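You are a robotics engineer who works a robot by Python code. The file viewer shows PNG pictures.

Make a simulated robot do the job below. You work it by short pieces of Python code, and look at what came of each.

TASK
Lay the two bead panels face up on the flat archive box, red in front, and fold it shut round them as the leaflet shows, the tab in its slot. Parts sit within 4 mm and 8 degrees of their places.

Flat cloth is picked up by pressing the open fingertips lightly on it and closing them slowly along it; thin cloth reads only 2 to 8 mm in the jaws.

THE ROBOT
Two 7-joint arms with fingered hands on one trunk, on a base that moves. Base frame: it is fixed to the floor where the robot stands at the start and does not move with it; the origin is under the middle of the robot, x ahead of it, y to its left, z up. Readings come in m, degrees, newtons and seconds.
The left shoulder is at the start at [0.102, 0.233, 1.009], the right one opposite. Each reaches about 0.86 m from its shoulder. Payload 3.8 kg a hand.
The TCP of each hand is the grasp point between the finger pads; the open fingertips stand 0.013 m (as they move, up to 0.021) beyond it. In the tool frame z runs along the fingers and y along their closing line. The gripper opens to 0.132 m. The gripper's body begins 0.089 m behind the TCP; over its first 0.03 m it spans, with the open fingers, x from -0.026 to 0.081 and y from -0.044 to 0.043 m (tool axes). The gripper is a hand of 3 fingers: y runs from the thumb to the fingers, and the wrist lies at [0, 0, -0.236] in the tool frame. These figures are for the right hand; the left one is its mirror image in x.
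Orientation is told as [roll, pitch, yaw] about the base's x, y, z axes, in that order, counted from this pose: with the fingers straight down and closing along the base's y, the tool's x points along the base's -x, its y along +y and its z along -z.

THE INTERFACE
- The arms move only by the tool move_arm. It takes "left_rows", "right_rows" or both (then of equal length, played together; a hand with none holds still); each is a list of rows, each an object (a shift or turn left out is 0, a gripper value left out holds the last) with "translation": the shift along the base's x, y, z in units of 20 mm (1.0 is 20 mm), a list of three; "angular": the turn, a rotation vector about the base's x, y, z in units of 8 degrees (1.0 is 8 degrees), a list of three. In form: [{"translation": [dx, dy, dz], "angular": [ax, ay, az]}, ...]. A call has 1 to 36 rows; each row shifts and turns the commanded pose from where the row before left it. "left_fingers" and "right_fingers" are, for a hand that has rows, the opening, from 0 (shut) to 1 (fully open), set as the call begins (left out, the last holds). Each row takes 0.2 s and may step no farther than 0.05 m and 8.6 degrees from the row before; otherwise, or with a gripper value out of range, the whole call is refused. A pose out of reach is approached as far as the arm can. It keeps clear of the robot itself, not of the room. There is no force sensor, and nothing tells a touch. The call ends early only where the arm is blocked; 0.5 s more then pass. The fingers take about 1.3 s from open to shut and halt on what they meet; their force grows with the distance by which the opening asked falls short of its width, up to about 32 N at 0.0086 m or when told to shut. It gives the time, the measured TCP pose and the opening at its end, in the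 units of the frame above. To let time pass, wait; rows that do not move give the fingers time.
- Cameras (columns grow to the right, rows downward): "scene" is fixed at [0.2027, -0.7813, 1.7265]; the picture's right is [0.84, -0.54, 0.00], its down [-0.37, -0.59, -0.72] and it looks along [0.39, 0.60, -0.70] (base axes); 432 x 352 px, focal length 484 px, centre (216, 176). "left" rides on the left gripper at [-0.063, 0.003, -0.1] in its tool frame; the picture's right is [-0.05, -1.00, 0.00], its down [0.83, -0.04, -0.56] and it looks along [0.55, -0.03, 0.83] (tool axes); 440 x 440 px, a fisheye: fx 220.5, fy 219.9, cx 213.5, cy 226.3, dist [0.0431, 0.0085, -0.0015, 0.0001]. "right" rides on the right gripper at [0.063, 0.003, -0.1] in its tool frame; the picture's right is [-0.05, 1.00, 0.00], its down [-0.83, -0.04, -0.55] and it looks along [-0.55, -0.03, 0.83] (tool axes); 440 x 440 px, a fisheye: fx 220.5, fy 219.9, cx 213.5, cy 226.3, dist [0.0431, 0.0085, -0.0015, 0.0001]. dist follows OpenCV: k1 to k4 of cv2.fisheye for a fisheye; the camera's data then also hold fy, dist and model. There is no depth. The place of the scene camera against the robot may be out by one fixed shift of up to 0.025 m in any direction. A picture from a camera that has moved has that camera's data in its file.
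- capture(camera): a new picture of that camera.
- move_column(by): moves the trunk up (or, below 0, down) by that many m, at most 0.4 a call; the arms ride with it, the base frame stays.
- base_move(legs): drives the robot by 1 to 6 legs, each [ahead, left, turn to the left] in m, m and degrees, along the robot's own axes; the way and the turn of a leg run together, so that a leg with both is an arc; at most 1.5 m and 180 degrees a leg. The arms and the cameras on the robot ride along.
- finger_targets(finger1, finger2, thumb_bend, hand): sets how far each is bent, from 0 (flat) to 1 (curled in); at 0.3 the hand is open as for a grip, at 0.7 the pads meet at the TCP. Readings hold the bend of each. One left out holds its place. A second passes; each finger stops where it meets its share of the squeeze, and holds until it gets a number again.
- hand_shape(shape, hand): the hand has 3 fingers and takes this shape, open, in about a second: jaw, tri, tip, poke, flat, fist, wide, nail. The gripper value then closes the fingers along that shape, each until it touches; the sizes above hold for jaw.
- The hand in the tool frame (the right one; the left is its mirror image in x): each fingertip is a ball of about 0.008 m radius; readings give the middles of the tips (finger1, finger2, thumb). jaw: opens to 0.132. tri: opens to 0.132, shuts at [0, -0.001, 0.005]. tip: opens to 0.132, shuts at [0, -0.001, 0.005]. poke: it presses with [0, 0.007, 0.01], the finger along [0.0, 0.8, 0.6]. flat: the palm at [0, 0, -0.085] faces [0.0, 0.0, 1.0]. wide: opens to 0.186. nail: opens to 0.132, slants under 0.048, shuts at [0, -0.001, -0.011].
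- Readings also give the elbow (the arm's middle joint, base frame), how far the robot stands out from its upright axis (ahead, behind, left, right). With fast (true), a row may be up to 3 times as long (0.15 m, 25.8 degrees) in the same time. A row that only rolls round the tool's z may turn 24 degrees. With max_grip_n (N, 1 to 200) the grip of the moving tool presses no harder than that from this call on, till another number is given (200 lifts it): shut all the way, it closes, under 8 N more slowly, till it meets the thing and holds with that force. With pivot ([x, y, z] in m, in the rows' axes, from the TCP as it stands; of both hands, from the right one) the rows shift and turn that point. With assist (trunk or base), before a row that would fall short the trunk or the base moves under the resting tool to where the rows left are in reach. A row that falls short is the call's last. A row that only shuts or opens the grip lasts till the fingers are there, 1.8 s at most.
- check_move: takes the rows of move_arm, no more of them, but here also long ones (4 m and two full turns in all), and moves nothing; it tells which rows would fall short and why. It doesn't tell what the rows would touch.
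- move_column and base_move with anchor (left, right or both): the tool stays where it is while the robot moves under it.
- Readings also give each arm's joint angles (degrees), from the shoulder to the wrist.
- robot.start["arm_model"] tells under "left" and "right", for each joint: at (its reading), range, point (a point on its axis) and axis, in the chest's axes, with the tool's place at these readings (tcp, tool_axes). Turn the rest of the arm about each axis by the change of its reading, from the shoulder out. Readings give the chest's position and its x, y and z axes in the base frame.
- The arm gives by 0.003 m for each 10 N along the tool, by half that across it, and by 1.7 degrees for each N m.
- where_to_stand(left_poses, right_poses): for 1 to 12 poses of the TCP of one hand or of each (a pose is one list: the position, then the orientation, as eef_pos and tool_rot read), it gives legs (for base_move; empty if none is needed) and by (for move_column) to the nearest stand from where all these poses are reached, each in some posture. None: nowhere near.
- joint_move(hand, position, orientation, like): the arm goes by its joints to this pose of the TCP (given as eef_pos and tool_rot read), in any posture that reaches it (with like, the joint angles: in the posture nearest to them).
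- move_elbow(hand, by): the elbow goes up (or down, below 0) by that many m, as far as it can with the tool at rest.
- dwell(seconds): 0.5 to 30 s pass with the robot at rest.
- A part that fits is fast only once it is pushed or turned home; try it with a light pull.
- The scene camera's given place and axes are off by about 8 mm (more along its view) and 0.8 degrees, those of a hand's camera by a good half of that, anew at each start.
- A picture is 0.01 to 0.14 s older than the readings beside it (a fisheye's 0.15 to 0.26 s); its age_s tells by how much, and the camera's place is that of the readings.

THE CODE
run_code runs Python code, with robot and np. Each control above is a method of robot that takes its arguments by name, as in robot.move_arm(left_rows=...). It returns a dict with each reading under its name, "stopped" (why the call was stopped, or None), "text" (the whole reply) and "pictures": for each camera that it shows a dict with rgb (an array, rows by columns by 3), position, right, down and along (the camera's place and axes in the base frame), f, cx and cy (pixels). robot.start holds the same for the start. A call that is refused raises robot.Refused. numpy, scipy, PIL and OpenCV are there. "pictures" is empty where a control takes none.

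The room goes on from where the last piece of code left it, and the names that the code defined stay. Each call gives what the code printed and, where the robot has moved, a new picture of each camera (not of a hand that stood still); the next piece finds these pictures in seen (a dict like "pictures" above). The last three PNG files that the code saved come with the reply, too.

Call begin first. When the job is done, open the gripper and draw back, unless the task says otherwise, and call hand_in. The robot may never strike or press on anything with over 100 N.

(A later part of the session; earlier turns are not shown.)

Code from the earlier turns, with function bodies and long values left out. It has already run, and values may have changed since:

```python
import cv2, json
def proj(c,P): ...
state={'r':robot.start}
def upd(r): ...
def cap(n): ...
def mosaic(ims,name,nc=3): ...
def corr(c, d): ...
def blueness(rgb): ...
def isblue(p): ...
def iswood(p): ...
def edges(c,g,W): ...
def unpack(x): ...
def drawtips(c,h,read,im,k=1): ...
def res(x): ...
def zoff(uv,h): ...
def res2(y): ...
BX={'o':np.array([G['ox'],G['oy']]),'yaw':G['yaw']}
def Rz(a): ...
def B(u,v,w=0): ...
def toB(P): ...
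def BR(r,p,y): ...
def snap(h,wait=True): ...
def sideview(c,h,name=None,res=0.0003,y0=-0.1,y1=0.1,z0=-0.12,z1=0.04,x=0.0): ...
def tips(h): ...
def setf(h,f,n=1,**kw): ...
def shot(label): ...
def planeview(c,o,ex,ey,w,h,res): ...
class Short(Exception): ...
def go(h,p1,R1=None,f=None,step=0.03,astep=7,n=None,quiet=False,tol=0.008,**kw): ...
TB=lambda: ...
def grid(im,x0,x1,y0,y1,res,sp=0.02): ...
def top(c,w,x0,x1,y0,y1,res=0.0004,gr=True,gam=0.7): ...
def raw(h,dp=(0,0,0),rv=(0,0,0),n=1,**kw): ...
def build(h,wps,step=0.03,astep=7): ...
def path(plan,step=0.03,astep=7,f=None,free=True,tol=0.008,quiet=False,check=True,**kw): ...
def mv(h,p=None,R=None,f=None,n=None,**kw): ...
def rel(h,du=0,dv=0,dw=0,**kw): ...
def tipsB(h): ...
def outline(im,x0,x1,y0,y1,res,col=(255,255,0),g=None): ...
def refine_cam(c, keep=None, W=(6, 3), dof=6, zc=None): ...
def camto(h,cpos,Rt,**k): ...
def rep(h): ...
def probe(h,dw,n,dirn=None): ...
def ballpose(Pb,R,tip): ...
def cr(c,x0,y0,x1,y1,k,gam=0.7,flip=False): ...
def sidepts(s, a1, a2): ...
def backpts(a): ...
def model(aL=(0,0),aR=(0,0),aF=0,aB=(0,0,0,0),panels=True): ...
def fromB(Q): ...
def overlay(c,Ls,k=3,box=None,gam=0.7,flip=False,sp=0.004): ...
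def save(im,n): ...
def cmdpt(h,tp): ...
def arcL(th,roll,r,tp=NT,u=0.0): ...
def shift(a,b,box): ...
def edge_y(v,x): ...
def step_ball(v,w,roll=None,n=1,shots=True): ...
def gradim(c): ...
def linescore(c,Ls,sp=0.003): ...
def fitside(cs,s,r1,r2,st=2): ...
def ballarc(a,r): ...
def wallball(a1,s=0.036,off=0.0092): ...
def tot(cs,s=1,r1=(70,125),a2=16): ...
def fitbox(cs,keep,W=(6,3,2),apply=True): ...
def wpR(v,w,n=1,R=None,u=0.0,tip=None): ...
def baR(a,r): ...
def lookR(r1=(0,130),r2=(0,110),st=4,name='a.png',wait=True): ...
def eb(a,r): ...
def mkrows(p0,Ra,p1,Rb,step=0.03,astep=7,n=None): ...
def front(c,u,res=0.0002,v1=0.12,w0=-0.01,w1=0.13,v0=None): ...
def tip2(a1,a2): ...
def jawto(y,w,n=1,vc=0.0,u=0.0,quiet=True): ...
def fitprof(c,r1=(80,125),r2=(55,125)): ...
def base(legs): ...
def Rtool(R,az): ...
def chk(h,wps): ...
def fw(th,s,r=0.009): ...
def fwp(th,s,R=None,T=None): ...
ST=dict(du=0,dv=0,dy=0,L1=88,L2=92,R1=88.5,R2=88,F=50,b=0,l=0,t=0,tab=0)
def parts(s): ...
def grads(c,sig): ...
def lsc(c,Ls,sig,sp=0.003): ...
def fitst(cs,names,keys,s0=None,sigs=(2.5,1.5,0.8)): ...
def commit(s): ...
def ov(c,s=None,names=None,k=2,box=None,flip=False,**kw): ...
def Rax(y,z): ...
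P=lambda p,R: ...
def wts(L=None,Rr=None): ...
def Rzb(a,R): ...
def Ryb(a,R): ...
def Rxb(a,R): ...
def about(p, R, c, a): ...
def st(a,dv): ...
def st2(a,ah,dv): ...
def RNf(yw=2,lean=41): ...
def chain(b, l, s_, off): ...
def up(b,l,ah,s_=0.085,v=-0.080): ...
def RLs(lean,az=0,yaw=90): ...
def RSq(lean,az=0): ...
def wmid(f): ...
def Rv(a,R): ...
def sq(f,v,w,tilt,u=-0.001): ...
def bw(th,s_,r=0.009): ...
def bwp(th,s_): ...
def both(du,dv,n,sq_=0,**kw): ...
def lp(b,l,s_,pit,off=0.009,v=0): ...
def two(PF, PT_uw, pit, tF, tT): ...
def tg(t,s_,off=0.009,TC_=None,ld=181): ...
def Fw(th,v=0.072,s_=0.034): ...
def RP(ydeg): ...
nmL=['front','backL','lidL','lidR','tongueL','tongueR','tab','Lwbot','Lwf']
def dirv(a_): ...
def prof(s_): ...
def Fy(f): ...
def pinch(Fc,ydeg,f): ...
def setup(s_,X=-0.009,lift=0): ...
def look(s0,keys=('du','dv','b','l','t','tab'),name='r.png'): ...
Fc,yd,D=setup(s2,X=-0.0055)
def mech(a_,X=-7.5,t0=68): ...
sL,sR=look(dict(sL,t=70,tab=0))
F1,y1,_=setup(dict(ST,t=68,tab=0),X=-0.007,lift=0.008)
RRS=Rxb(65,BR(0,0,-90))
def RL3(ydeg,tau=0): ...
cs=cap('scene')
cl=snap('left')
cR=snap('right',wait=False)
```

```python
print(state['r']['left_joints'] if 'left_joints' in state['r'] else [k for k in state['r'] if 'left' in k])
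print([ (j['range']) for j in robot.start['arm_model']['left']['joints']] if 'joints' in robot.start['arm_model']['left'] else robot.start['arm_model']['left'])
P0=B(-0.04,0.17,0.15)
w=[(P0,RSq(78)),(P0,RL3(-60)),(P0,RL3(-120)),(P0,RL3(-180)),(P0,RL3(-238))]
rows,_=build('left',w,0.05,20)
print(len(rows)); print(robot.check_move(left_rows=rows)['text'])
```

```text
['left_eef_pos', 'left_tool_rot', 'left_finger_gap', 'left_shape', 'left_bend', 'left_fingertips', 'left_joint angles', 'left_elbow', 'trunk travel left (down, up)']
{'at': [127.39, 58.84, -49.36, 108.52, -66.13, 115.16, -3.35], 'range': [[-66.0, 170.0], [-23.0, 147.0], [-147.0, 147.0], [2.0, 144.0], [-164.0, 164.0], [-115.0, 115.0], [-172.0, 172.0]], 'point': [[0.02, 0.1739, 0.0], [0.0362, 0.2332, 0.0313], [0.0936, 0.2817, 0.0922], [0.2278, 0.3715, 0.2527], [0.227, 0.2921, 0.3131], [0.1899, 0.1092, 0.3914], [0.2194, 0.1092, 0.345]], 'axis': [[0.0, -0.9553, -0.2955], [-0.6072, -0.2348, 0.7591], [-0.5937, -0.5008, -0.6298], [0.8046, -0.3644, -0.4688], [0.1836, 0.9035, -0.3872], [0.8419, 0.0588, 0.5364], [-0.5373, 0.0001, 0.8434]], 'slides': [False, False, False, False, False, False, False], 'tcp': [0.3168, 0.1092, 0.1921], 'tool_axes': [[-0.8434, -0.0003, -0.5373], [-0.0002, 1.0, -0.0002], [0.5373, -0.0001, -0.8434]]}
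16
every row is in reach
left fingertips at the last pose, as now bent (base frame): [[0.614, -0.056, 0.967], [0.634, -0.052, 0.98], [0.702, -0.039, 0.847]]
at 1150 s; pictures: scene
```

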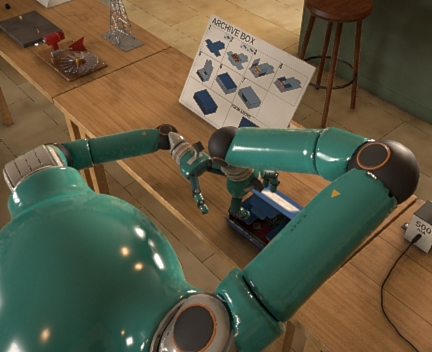

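```python
path({'left':[(B(-0.04,0.15,0.08),RSq(78)),(P0,RL3(0))]})
setf('left',0.15)
path({'left':[(P0,RL3(-60)),(P0,RL3(-120))]})
path({'left':[(P0,RL3(-180)),(P0,RL3(-238))]})
print(state['r']['left_joint angles'],tips('left'))
cl=snap('left'); cR=snap('right',wait=False)
mosaic([ov(cl,k=2),ov(cR,k=2)],'a.png',2)
```

```text
code27:30: UserWarning: Gimbal lock detected. Setting third angle to zero since it is not possible to uniquely determine all angles.
  if not quiet: rep(h)
left B [-40.5 169.3 150.9] [-90. -90.   0.] gap 0.1319 err [-0.5 -0.7  0.9] [-0.  0.  0.] elb [-330.  452.   94.]
left B [-40.8 168.1 148.7] [-90.1  30.3  -0.1] gap 0.0187 err [-0.8 -1.9 -1.3] [-0.1  0.3 -0. ] elb [-318.  513.  186.]
left B [-40.7 169.6 149.5] [  90.3   32.1 -179.8] gap 0.0187 err [-0.7 -0.4 -0.5] [-0.3 -0.1  0.1] elb [-291.  523.  262.]
[54.0, 81.6, -48.7, 97.0, 1.5, 61.6, 33.7] [[-0.0112  0.0163  0.0047]
 [ 0.0118  0.0175  0.0046]
 [ 0.     -0.0191  0.0043]]
at 1163 s; pictures: scene, left, a.png
```

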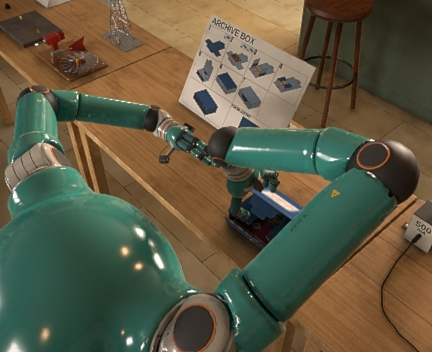

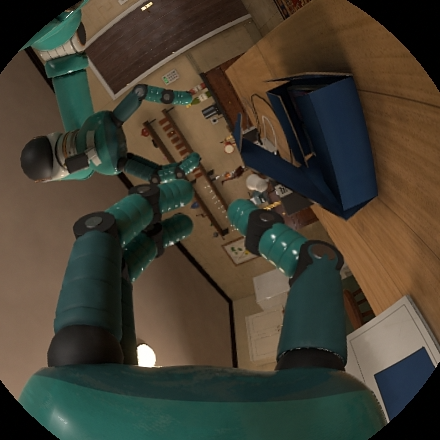

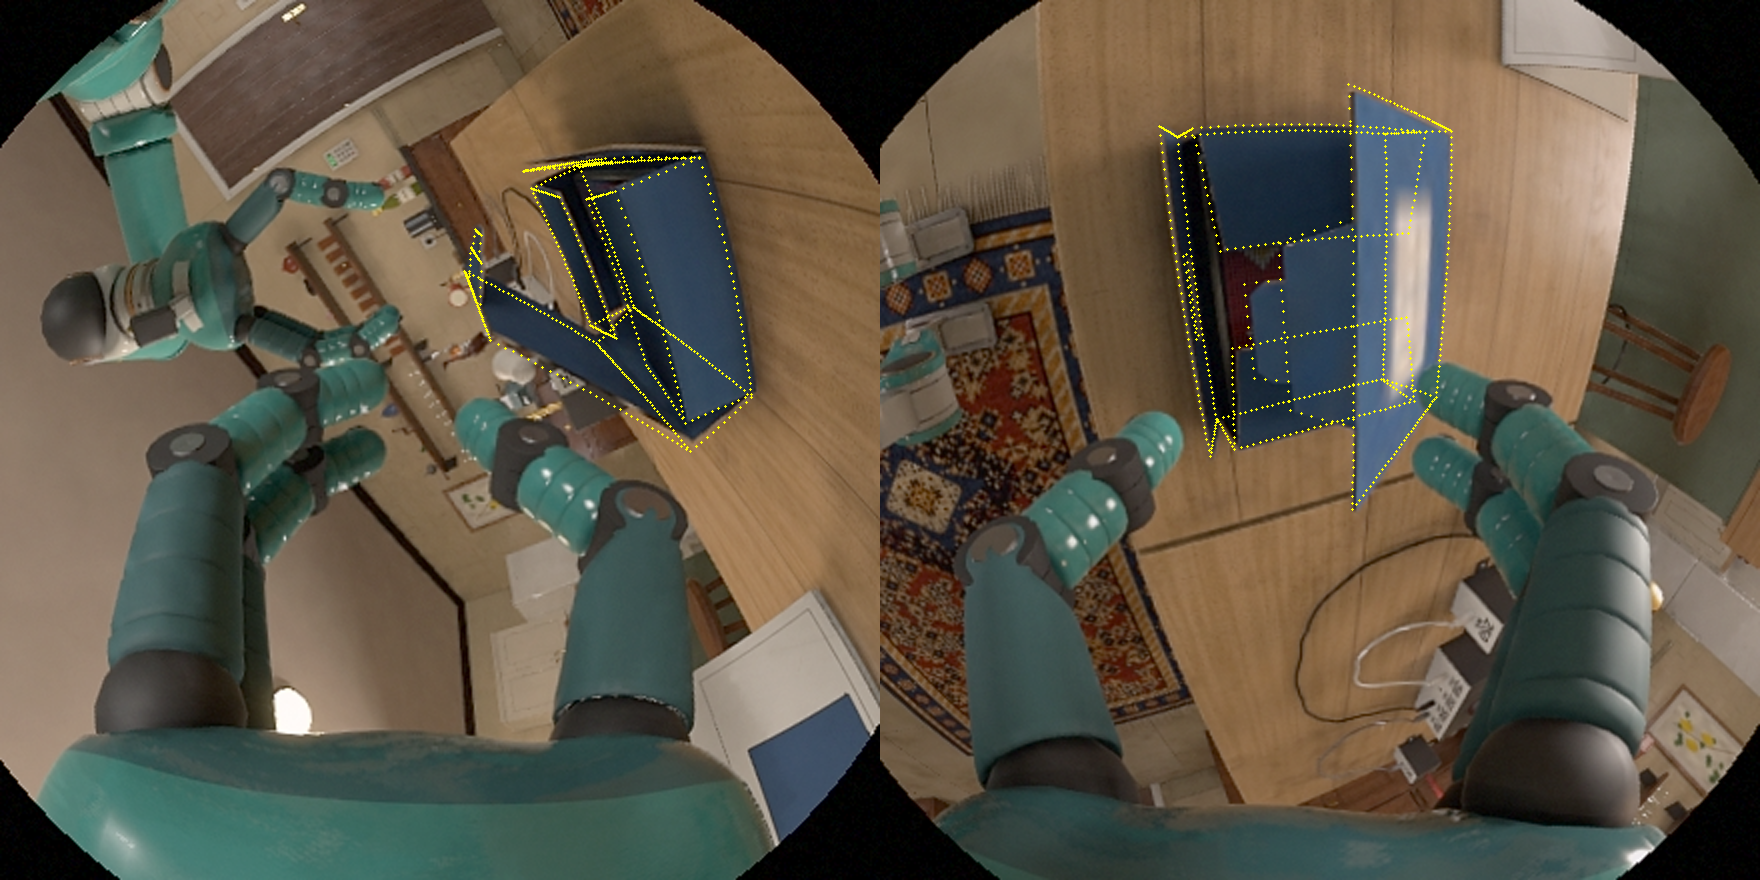

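```python
import warnings; warnings.filterwarnings('ignore')
ps=prof(ST); td=ST['b']+ST['l']+ST['t']; print(ps,td)
q=ps[2]+0.0145*dirv(211)
path({'left':[(B(q[0],0.16,q[1]),RL3(121)),(B(q[0],0.11,q[1]),RL3(121))]})
cl=snap('left'); cR=snap('right',wait=False)
print(nmL)
sL=fitst([cl],['lidL','lidR','tongueL','tongueR','tab','tcrease','backL'],['du','b','l','t','tab'],ST)
print(prof(sL))
mosaic([ov(cl,ST,k=4,box=(110,70,330,290)),ov(cl,sL,k=4,box=(110,70,330,290)),cr(cl,110,70,330,290,4),ov(cR,k=2)],'a.png',2)
```

```text
[array([0.066, 0.001]), array([0.0833, 0.0449]), array([-0.028 ,  0.1222]), array([-0.051 ,  0.1094]), array([-0.0627,  0.1017])] 209.2
left B [-41.2 111.4 117.2] [ 90.1  31.3 179.9] gap 0.0187 err [-0.8  1.4  2.4] [-0.1 -0.3 -0.1] elb [-272.  501.  226.]
['front', 'backL', 'lidL', 'lidR', 'tongueL', 'tongueR', 'tab', 'Lwbot', 'Lwf']
{'du': -6.1, 'b': 62.4, 'l': 82.2, 't': 59.9, 'tab': 10.5}
[array([0.0599, 0.001 ]), array([0.0818, 0.0428]), array([-0.0287,  0.1213]), array([-0.0527,  0.1104]), array([-0.0641,  0.1023])]
at 1164 s; pictures: scene, left, a.png
```

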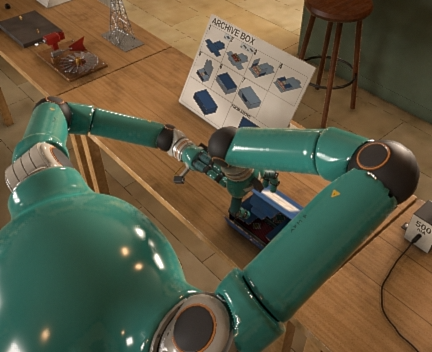

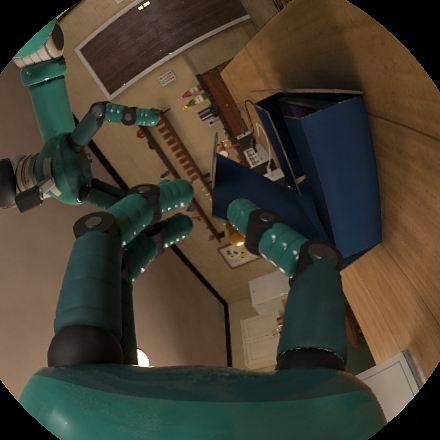

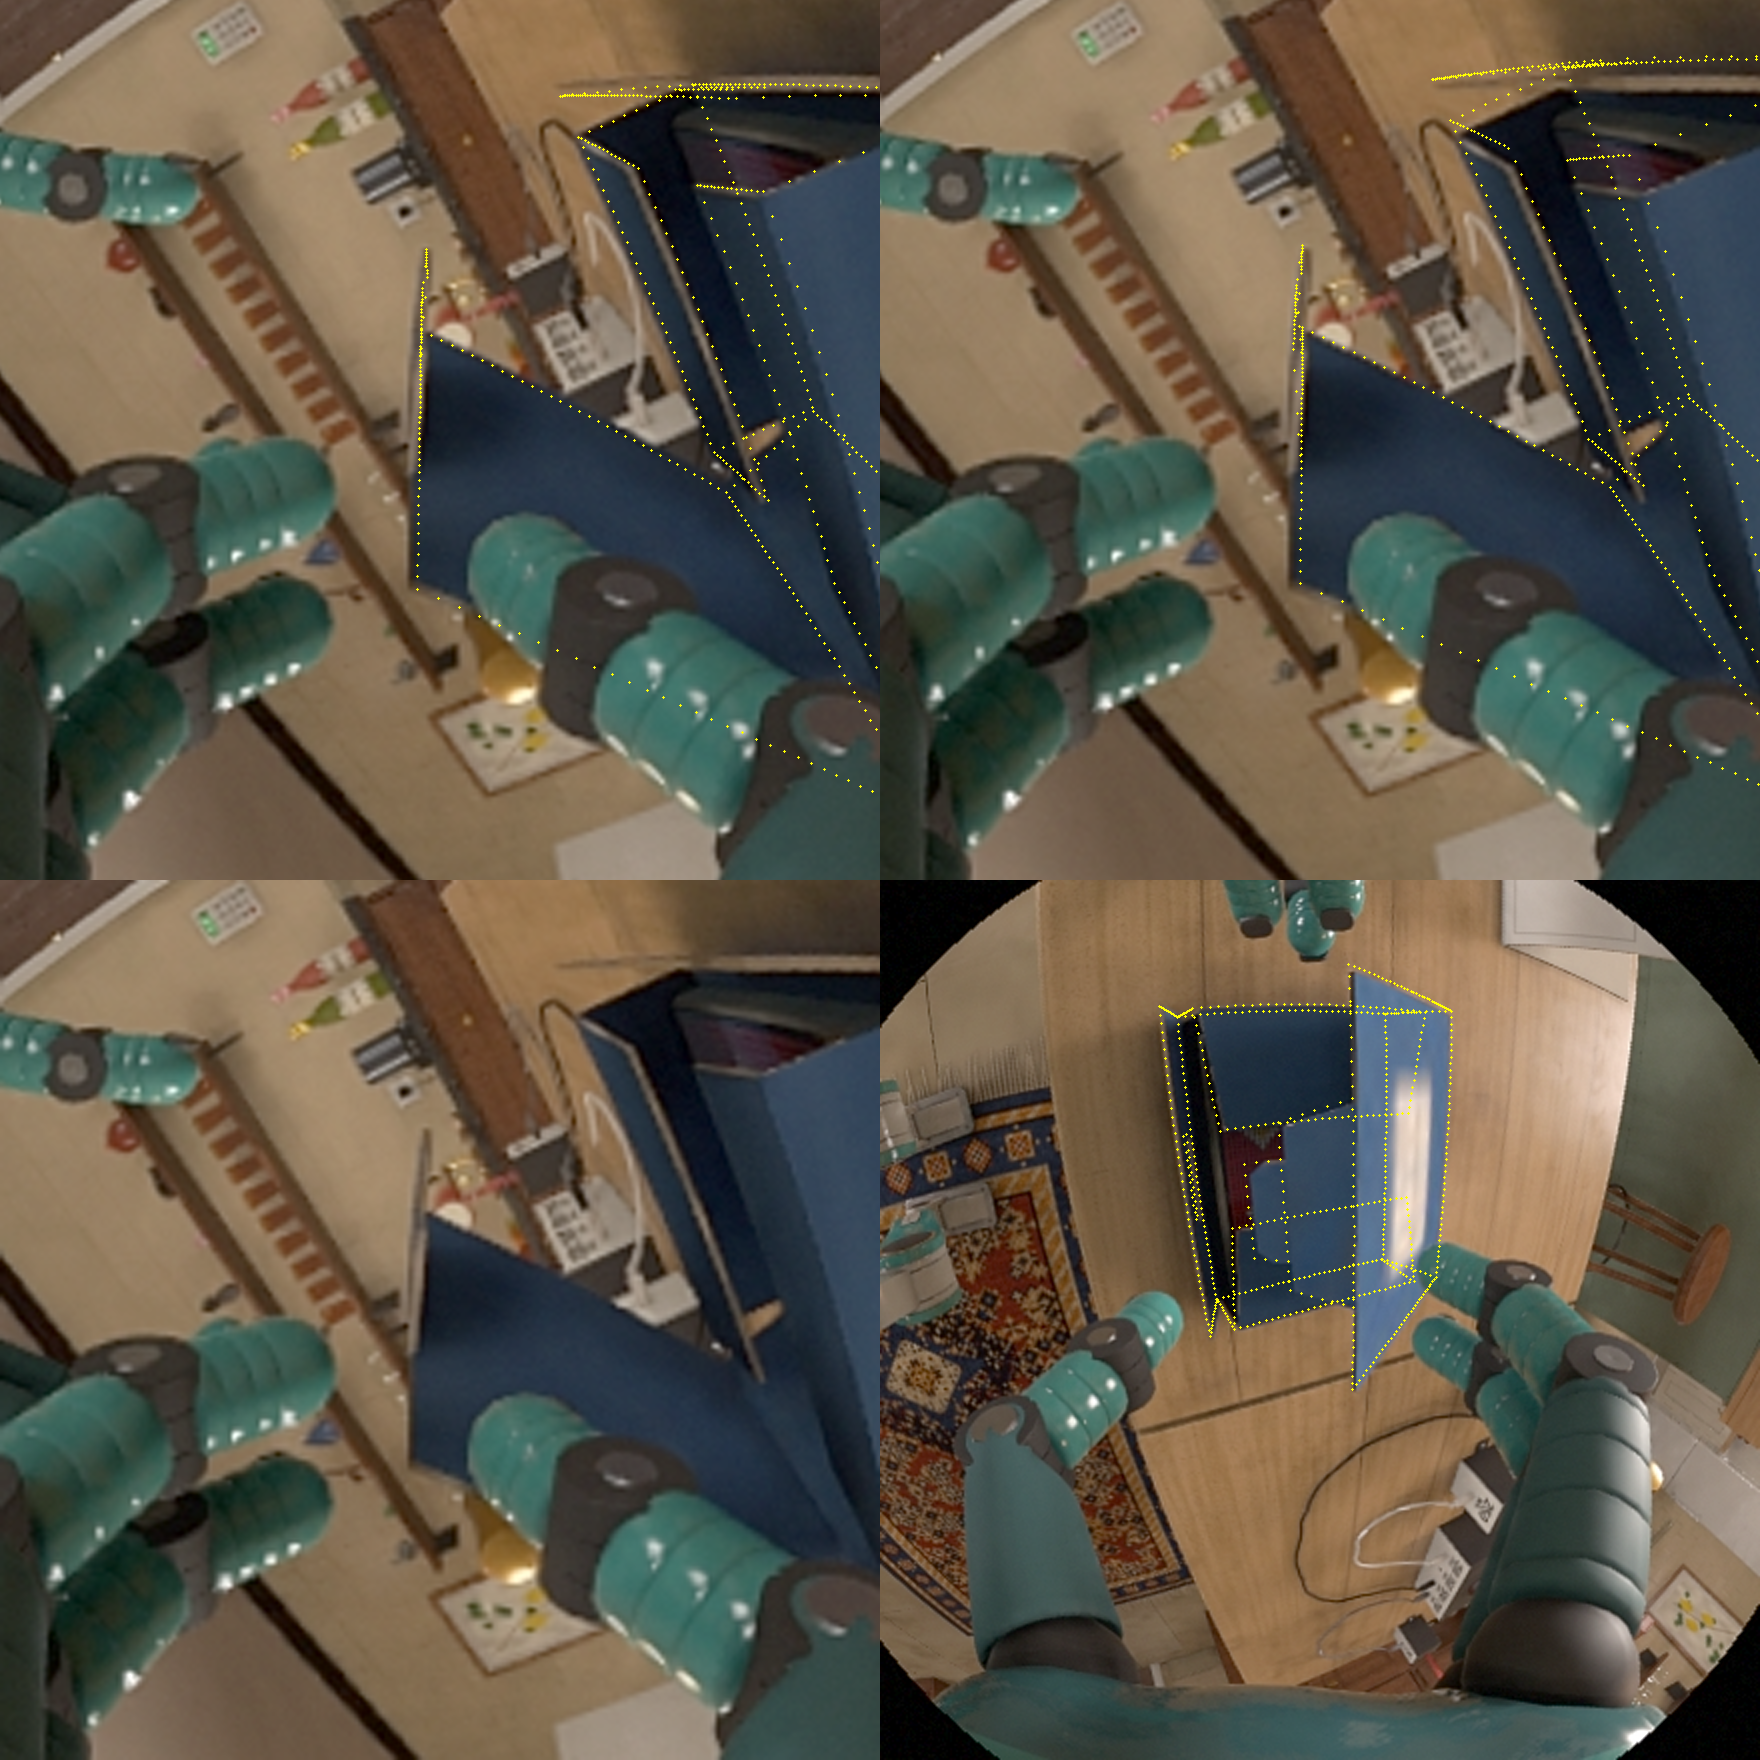

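```python
path({'left':[(B(-0.040,0.075,0.1138),RL3(120),4)]})
path({'left':[(B(-0.040,0.034,0.1145),RL3(120),5)]})
cl=snap('left'); cR=snap('right',wait=False)
print(tipsB('left')*1000)
mosaic([ov(cl,ST,k=4,box=(110,70,330,290)),ov(cR,k=4,box=(110,60,330,280)),cr(cl,110,70,330,290,4),cr(cR,110,60,330,280,4)],'a.png',2)
```

```text
left B [-39.7  73.4 114.5] [  90.1   29.9 -179.7] gap 0.0187 err [ 0.3 -1.6  0.7] [-0.1  0.1  0.3] elb [-257.  490.  216.]
left B [-40.4  35.5 115.1] [ 90.1  30.  179.9] gap 0.0187 err [-0.4  1.5  0.6] [-0.1  0.  -0.1] elb [-241.  476.  204.]
[[-58.2452  30.8813 123.4615]
 [-38.9043  30.9234 135.9667]
 [-30.8881  31.0698  98.3554]]
at 1168 s; pictures: scene, left, a.png
```

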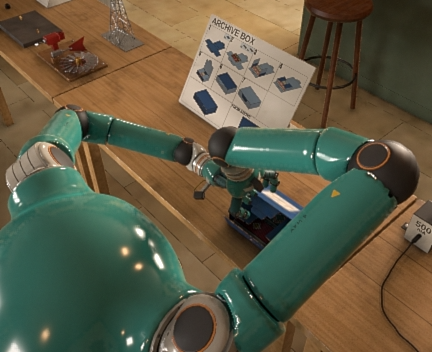

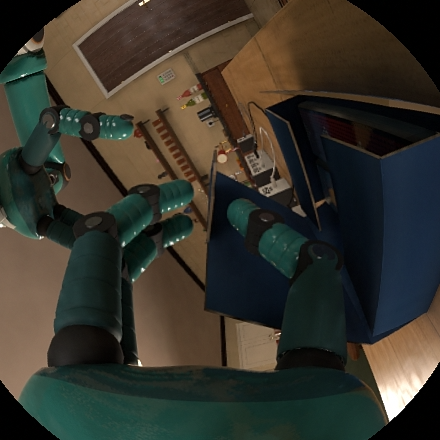

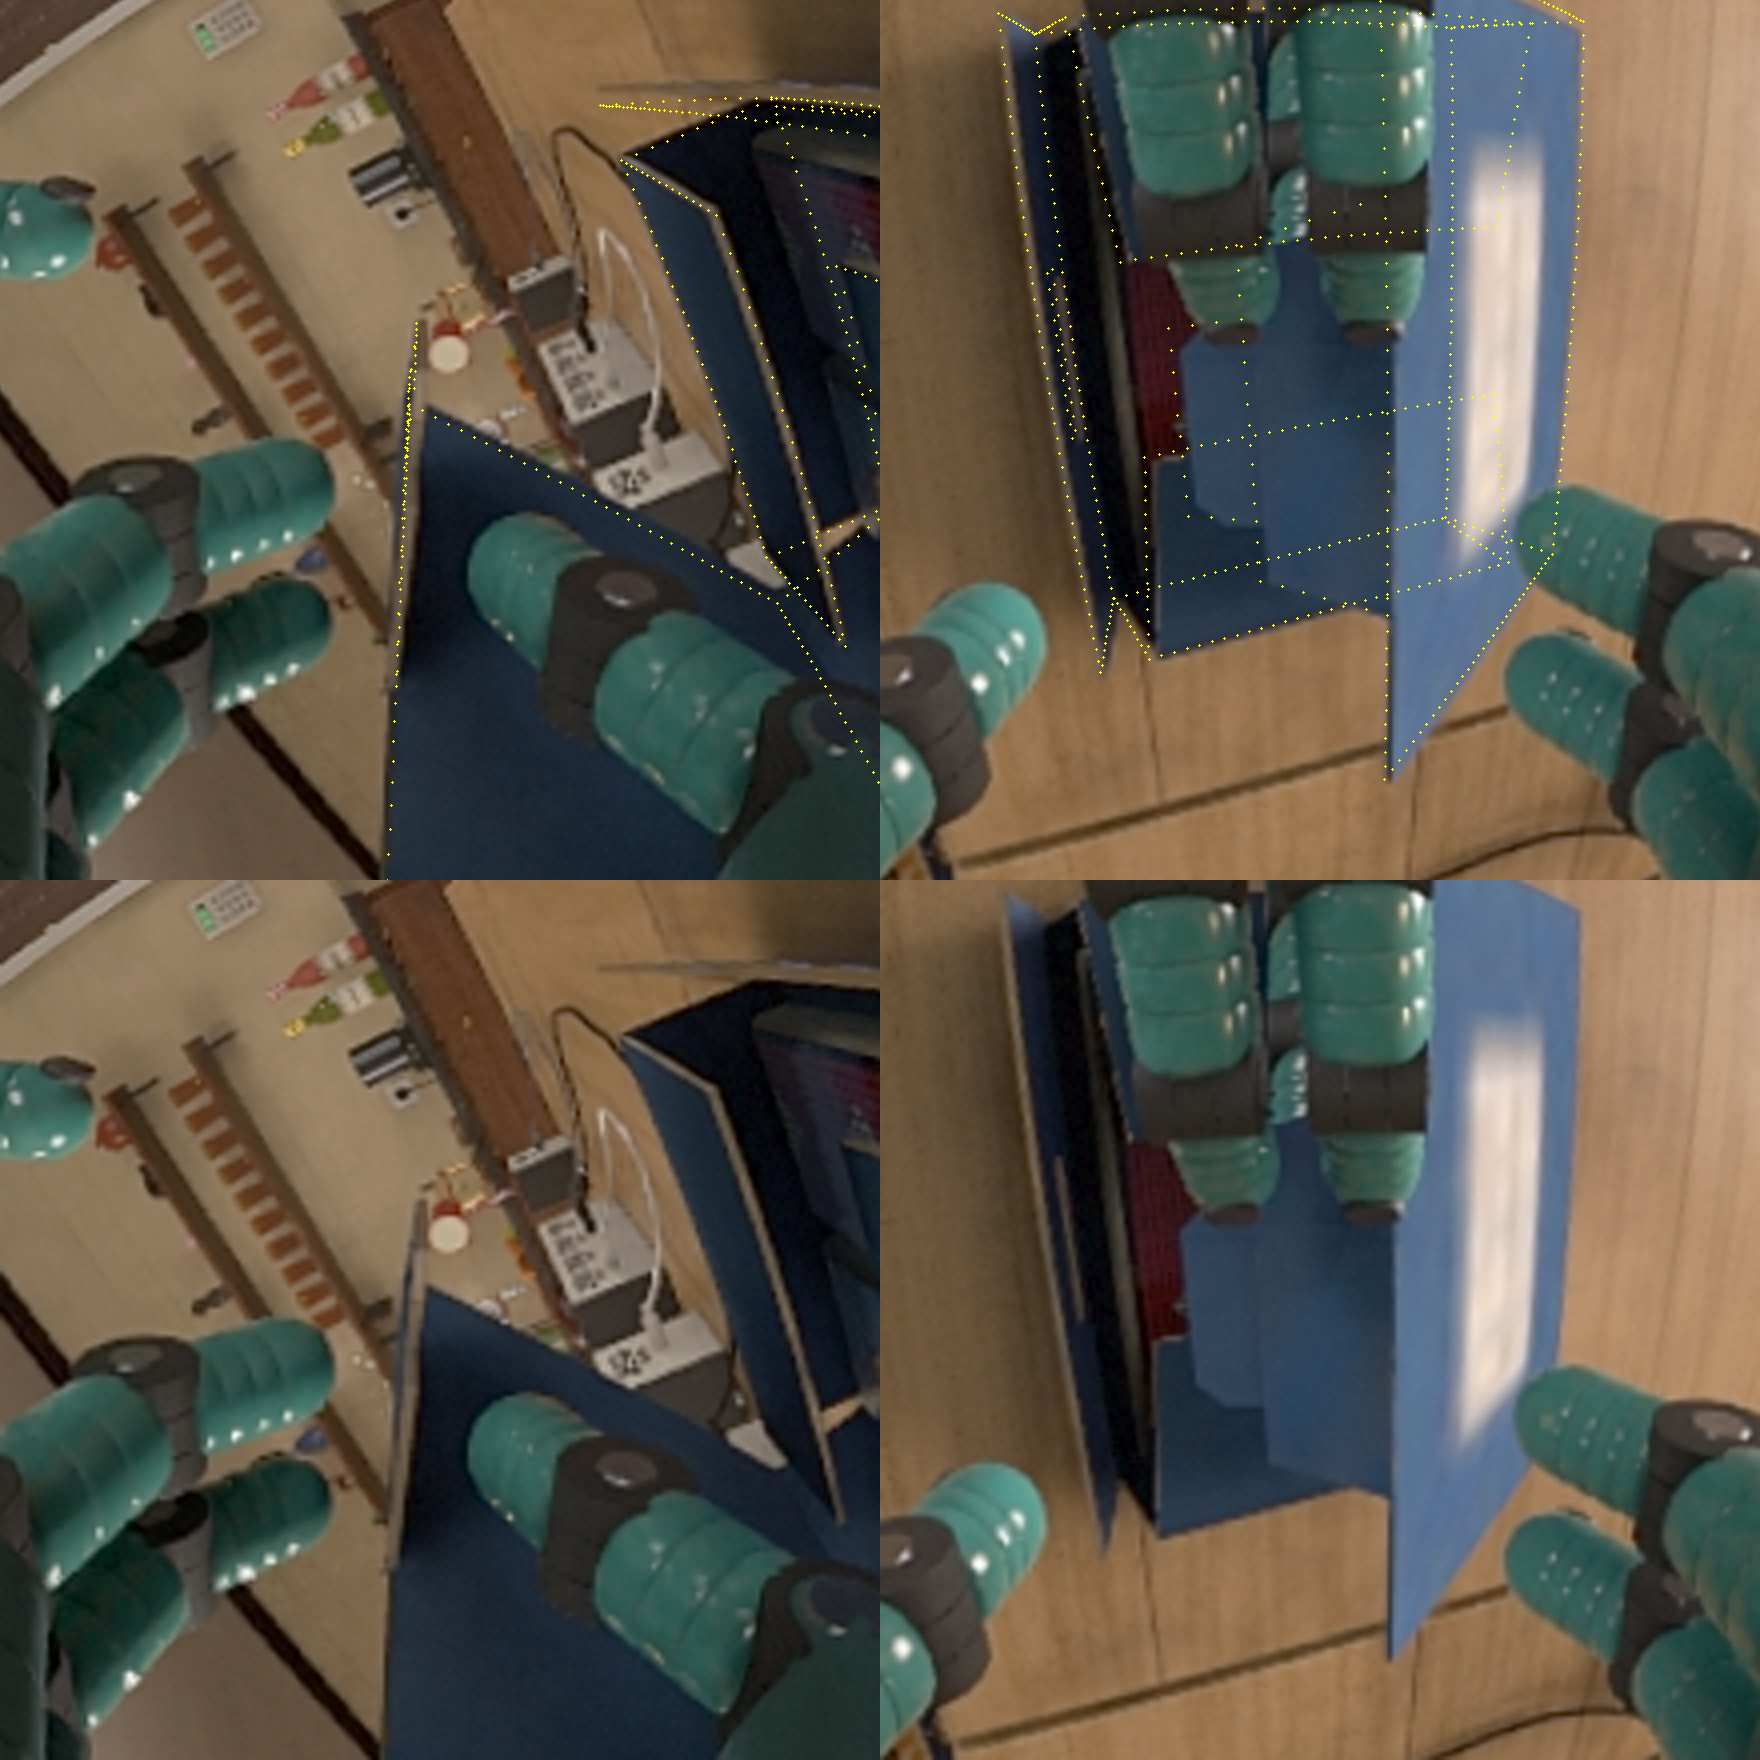

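```python
path({'left':[(B(-0.0398,0.0325,0.115),RL3(120),2)]})
setf('left',0.0,max_grip_n=16)
rep('left'); print(tips('left')*1000, tipsB('left')*1000, state['r']['left_bend'])
cl=snap('left'); cR=snap('right',wait=False)
def balls(c,im,box,k,hs=('left','right')):
    im=np.ascontiguousarray(im)
    for h in hs:
        for P in fromB(tipsB(h)):
            uv=proj(c,P[None])[0]; d=np.linalg.norm(P-c['position']); 
            cv2.circle(im,(int((uv[0]-box[0]+0.5)*k),int((uv[1]-box[1]+0.5)*k)),int(0.0083/d*c['f']*k),(255,80,80),1)
    return im
bl=(110,70,330,290); br=(110,60,330,280)
mosaic([balls(cl,ov(cl,ST,k=4,box=bl),bl,4),balls(cR,ov(cR,k=4,box=br),br,4)],'a.png',2)
```

```text
left B [-40.2  31.9 114.2] [ 90.2  29.9 179.8] gap 0.0187 err [-0.4 -0.6 -0.8] [-0.2  0.1 -0.3] elb [-241.  473.  205.]
left B [-40.3  31.6 114.3] [ 90.2  29.9 179.8] gap 0.0 err [-0.4 -0.7 -0.4] [-0.1  0.1 -0.2] elb [-241.  473.  205.]
[[-11.9   7.5   5.8]
 [ 12.2   7.    5. ]
 [ -0.1  -5.9   4.2]] [[-54.4231  25.8555 114.8872]
 [-33.2778  26.5858 126.4649]
 [-37.5064  27.3543 109.1482]] [0.7, 0.7, 0.7]
at 1170 s; pictures: scene, left, a.png
```

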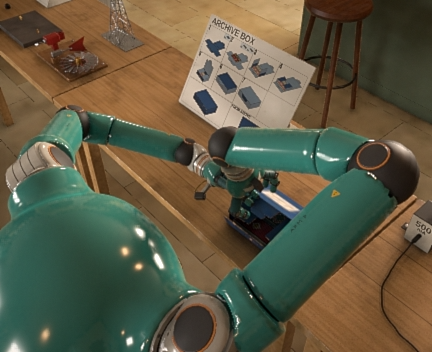

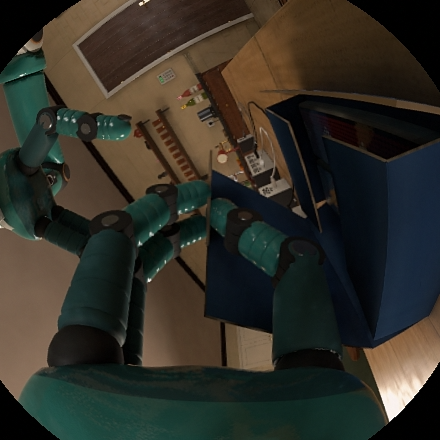

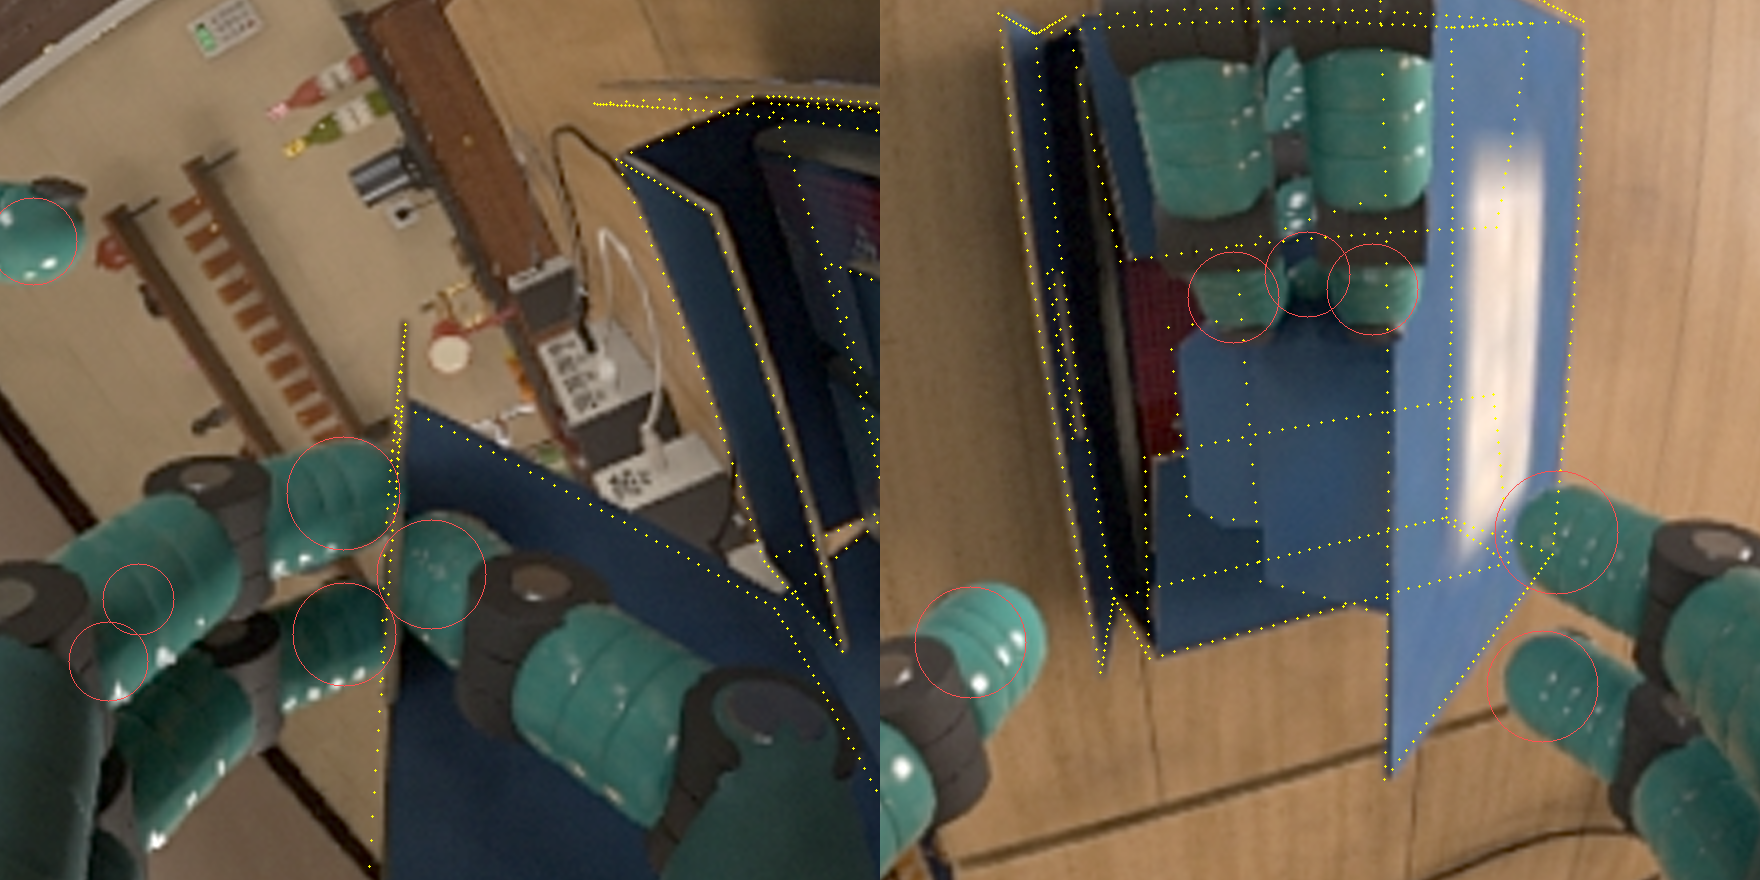

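```python
print(tips('right'))
TTh=tips('right')[2].copy()
Cc=np.array([-0.0512,0.1092]); TD=210
def tabp(th,s_=0.0095,off=0.009,v=-0.002,yd=30):
    q=Cc+s_*dirv(TD+th)+off*dirv(TD-90+th); R=RP(yd); return (ballpose(B(q[0],v,q[1]),R,TTh),R)
print(chk('right',[tabp(0,off=0.025)]+[tabp(a) for a in (0,30,60,90,120)]))
path({'right':[tabp(0,off=0.025),tabp(0,off=0.013)]})
def look2(name='a.png',s0=None):
    cl=snap('left'); cR=snap('right',wait=False)
    uv=proj(cR,B(Cc[0],0,Cc[1])[None])[0].astype(int); x0=max(0,uv[0]-75); y1=max(0,uv[1]-75); b2=(x0,y1,x0+150,y1+150)
    b1=(150,120,270,240)
    a=cr(cl,*b1,7); b=cv2.resize(cr(cR,*b2,6),(840,840))
    mosaic([a,b],name,2); print('R thumb',(tipsB('right')[2]*1000).round(1),'L tips',(tips('left')*1000).round(1).tolist())
    return cl,cR
cl,cR=look2('a.png')
path({'right':[tabp(0)+(2,)]+[tabp(a)+(2,) for a in (15,30,45)]},free=False)
cl,cR=look2('b.png')
```

```text
[[ 0.0125  0.0397  0.0055]
 [-0.0118  0.0401  0.0049]
 [ 0.0001 -0.0411  0.004 ]]
every row is in reach
right fingertips at the last pose, as now bent (base frame): [[0.756, -0.186, 0.896], [0.761, -0.209, 0.897], [0.688, -0.212, 0.857]]
right B [-31.7  -1.4 141. ] [ 30.   -0.2 -89.9] gap 0.0649 err [0.7 0.7 1.3] [-0.2 -0.   0.1] elb [-141. -270.  477.]
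R thumb [-65.7  -1.3 117.2] L tips [[-11.9, 7.5, 5.8], [12.2, 7.0, 5.0], [-0.1, -5.9, 4.2]]
right B [-29.1  -3.4 126.4] [ 30.   -0.1 -89.8] gap 0.066 err [-0.3 -1.3  0. ] [-0.1 -0.   0.2] elb [-132. -267.  469.]
R thumb [-65.5  -3.5 101.6] L tips [[-11.5, 7.5, 4.6], [12.2, 7.0, 5.0], [-0.9, -6.7, 3.5]]
at 1174 s; pictures: scene, right, a.png, b.png
```

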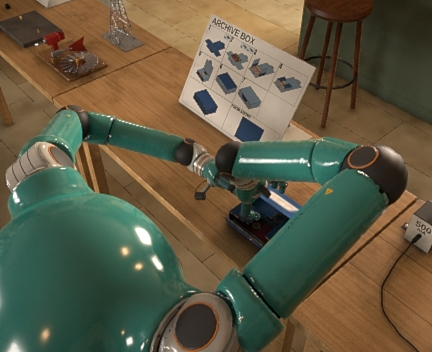

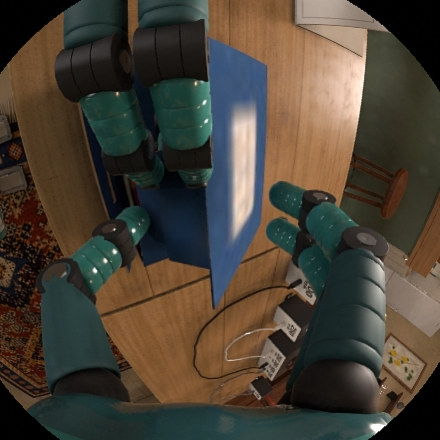

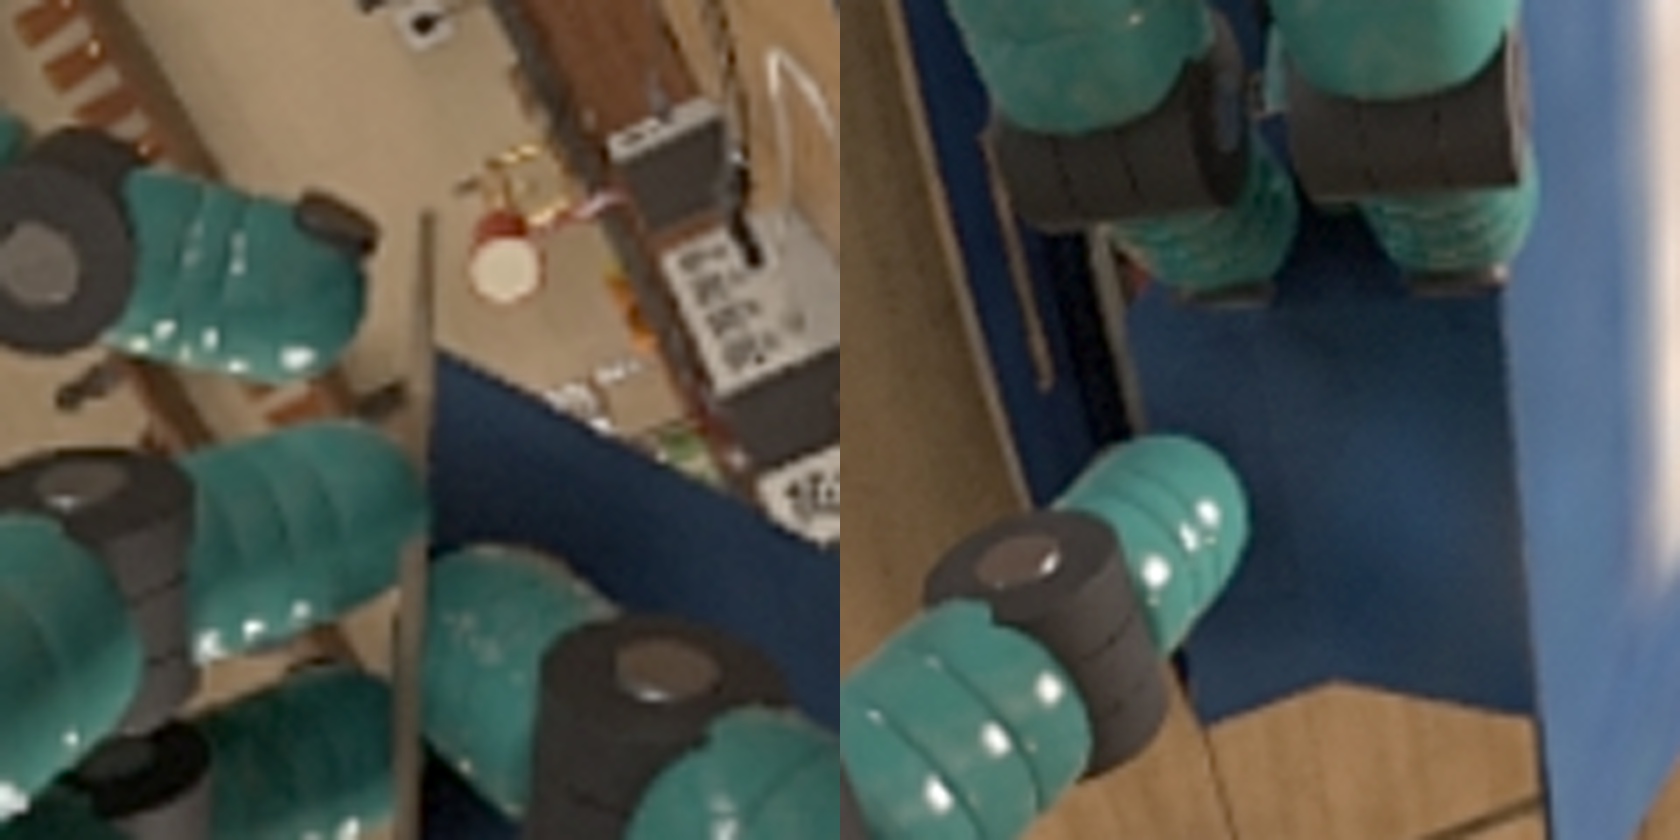

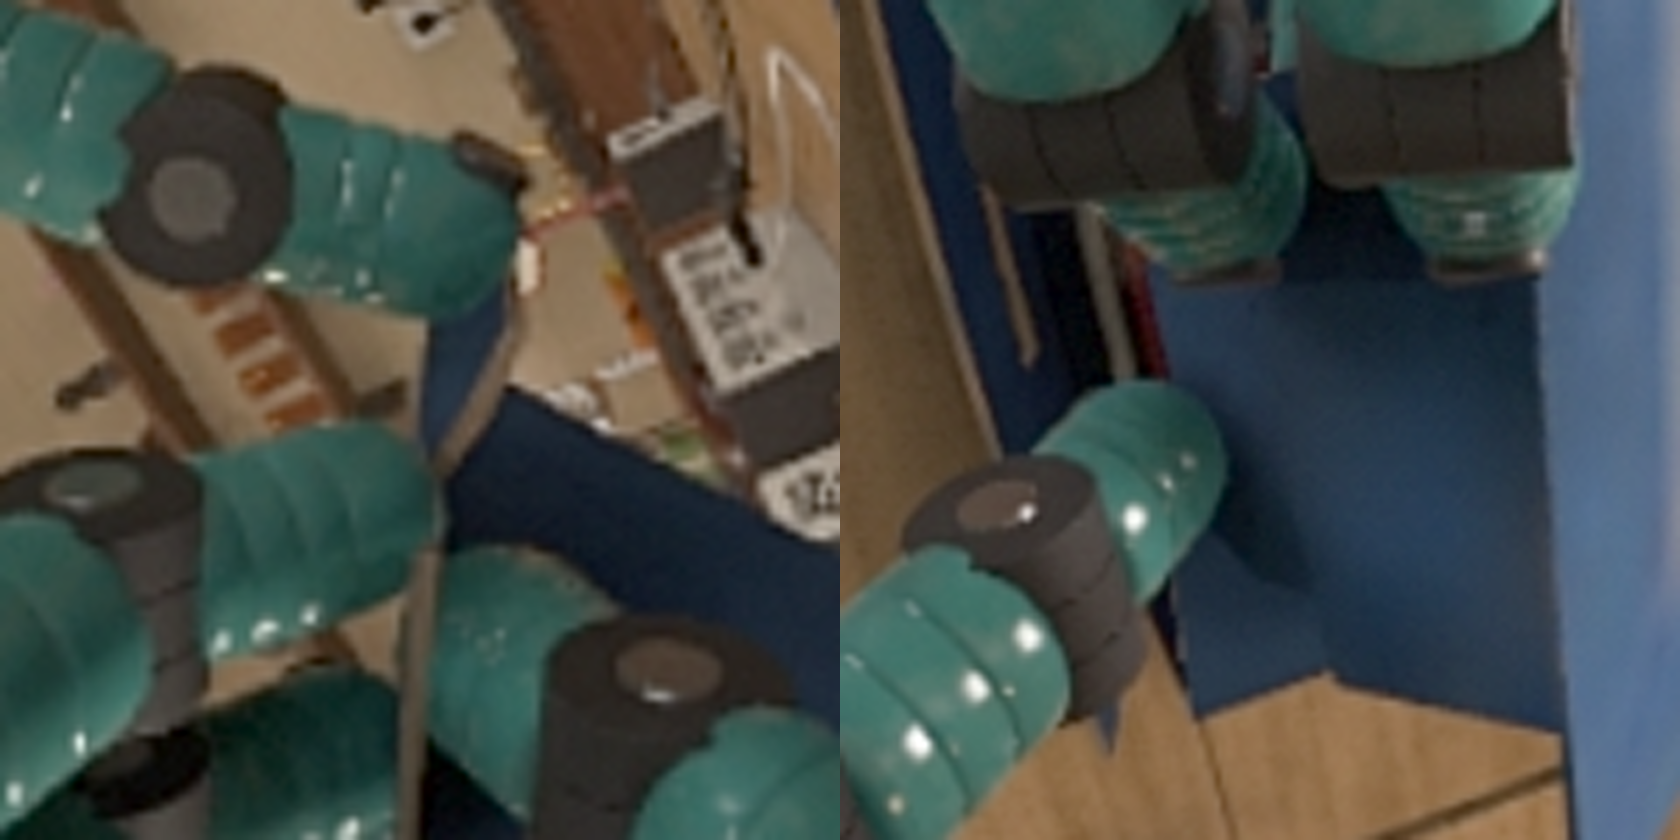

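```python
from scipy.optimize import least_squares
def onv(c,px,v):
    r=least_squares(lambda x: proj(c,B(x[0],v,x[1])[None])[0]-np.array(px),[-0.05,0.1]); return r.x
def zp(x,y,b=(150,120),k=7): return (b[0]+(x+0.5)/k-0.5,b[1]+(y+0.5)/k-0.5)
for nm,px,v in (('root',(440,478),0.0206),('cham',(515,345),0.0206),('tip',(517,290),0.015),('wing',(428,560),0.0343)):
    print(nm,(onv(cl,zp(*px),v)*1000).round(1))
def tabov(c,C,td,th,b1=(150,120,270,240),k=7):
    V=lambda q,v:[q[0],v,q[1]]
    e=dirv(td+th); T0=C-0.0264*dirv(td)
    L=[np.array([V(T0,0.0423),V(C,0.0343),V(C,0.0206),V(C+0.0095*e,0.0206),V(C+0.014*e,0.015),V(C+0.014*e,-0.015),V(C+0.0095*e,-0.0206),V(C,-0.0206),V(C,-0.0343),V(T0,-0.0423)]),np.array([V(T0,0.0885),V(T0,-0.0885)])]
    return overlay(c,L,k,b1)
Cn=onv(cl,zp(440,478),0.0206)
mosaic([tabov(cl,Cn,215,30),tabov(cR,Cn,215,30,(80,150,220,290),6)],'a.png',2)
```

```text
root [-50.4 105.6]
cham [-58.3  94.7]
tip [-60.9  93. ]
wing [-49.9 106.6]
at 1174 s; pictures: a.png
```

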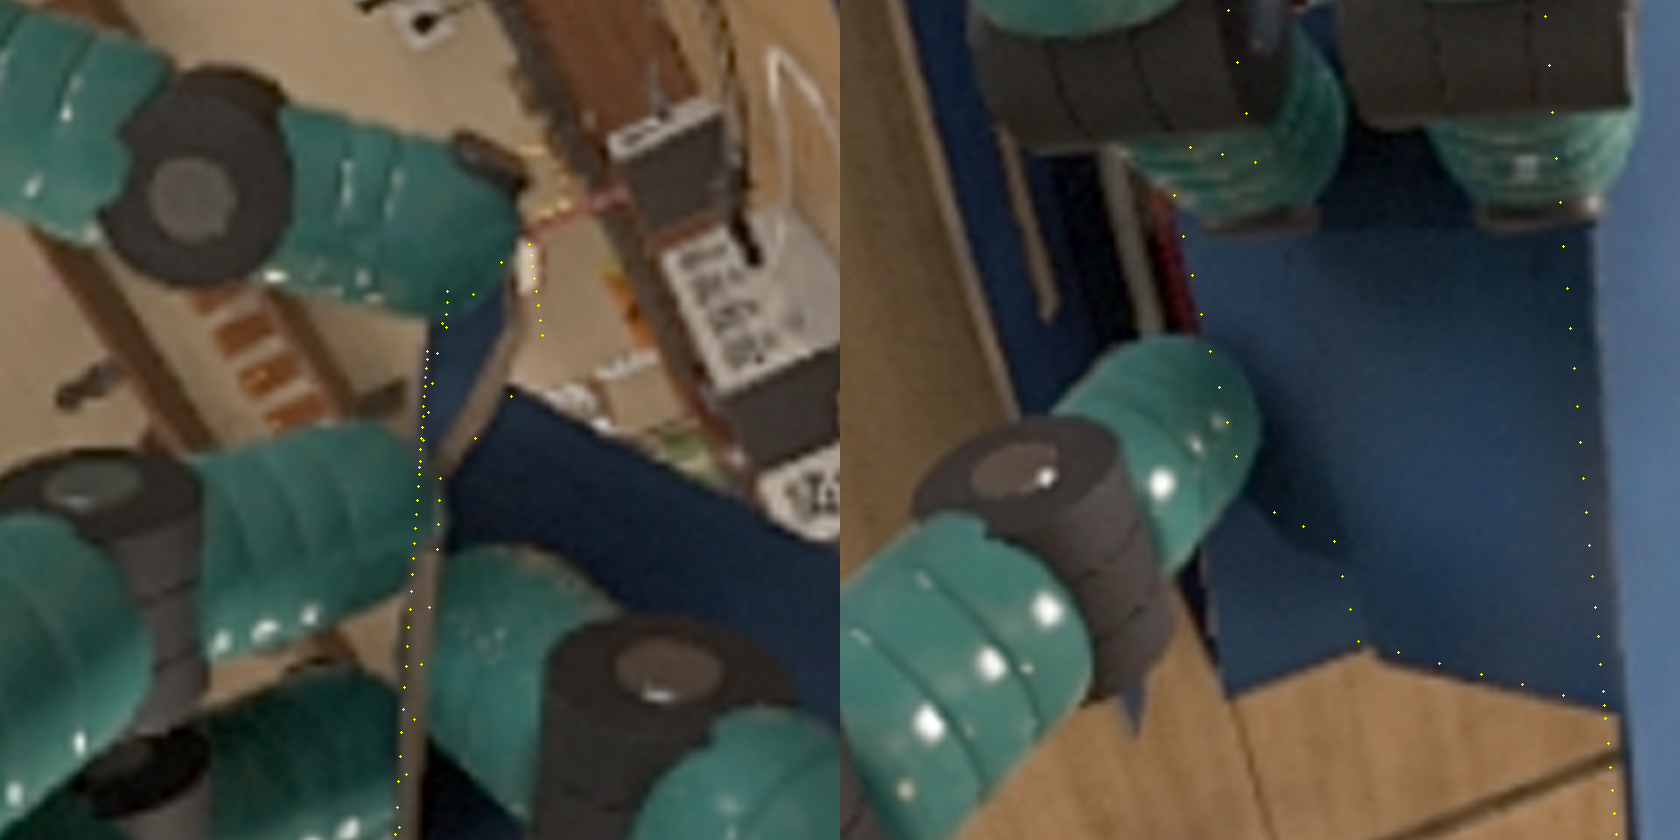

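```python
Cc=np.array([-0.0495,0.1058]); TD=215
path({'right':[tabp(35,0.0105)+(2,)]+[tabp(a,0.009,0.0085)+(2,) for a in (50,65,80)]},free=False)
cl,cR=look2('b.png')
```

```text
right B [-21.2  -2.4 117.2] [ 30.   -0.2 -90. ] gap 0.0658 err [-1.4 -0.3 -0.9] [-0.2 -0.   0. ] elb [-130. -269.  457.]
R thumb [-55.7  -2.2  93.2] L tips [[-11.5, 7.5, 4.6], [12.2, 7.0, 5.0], [-0.9, -6.7, 3.5]]
at 1177 s; pictures: scene, right, b.png
```

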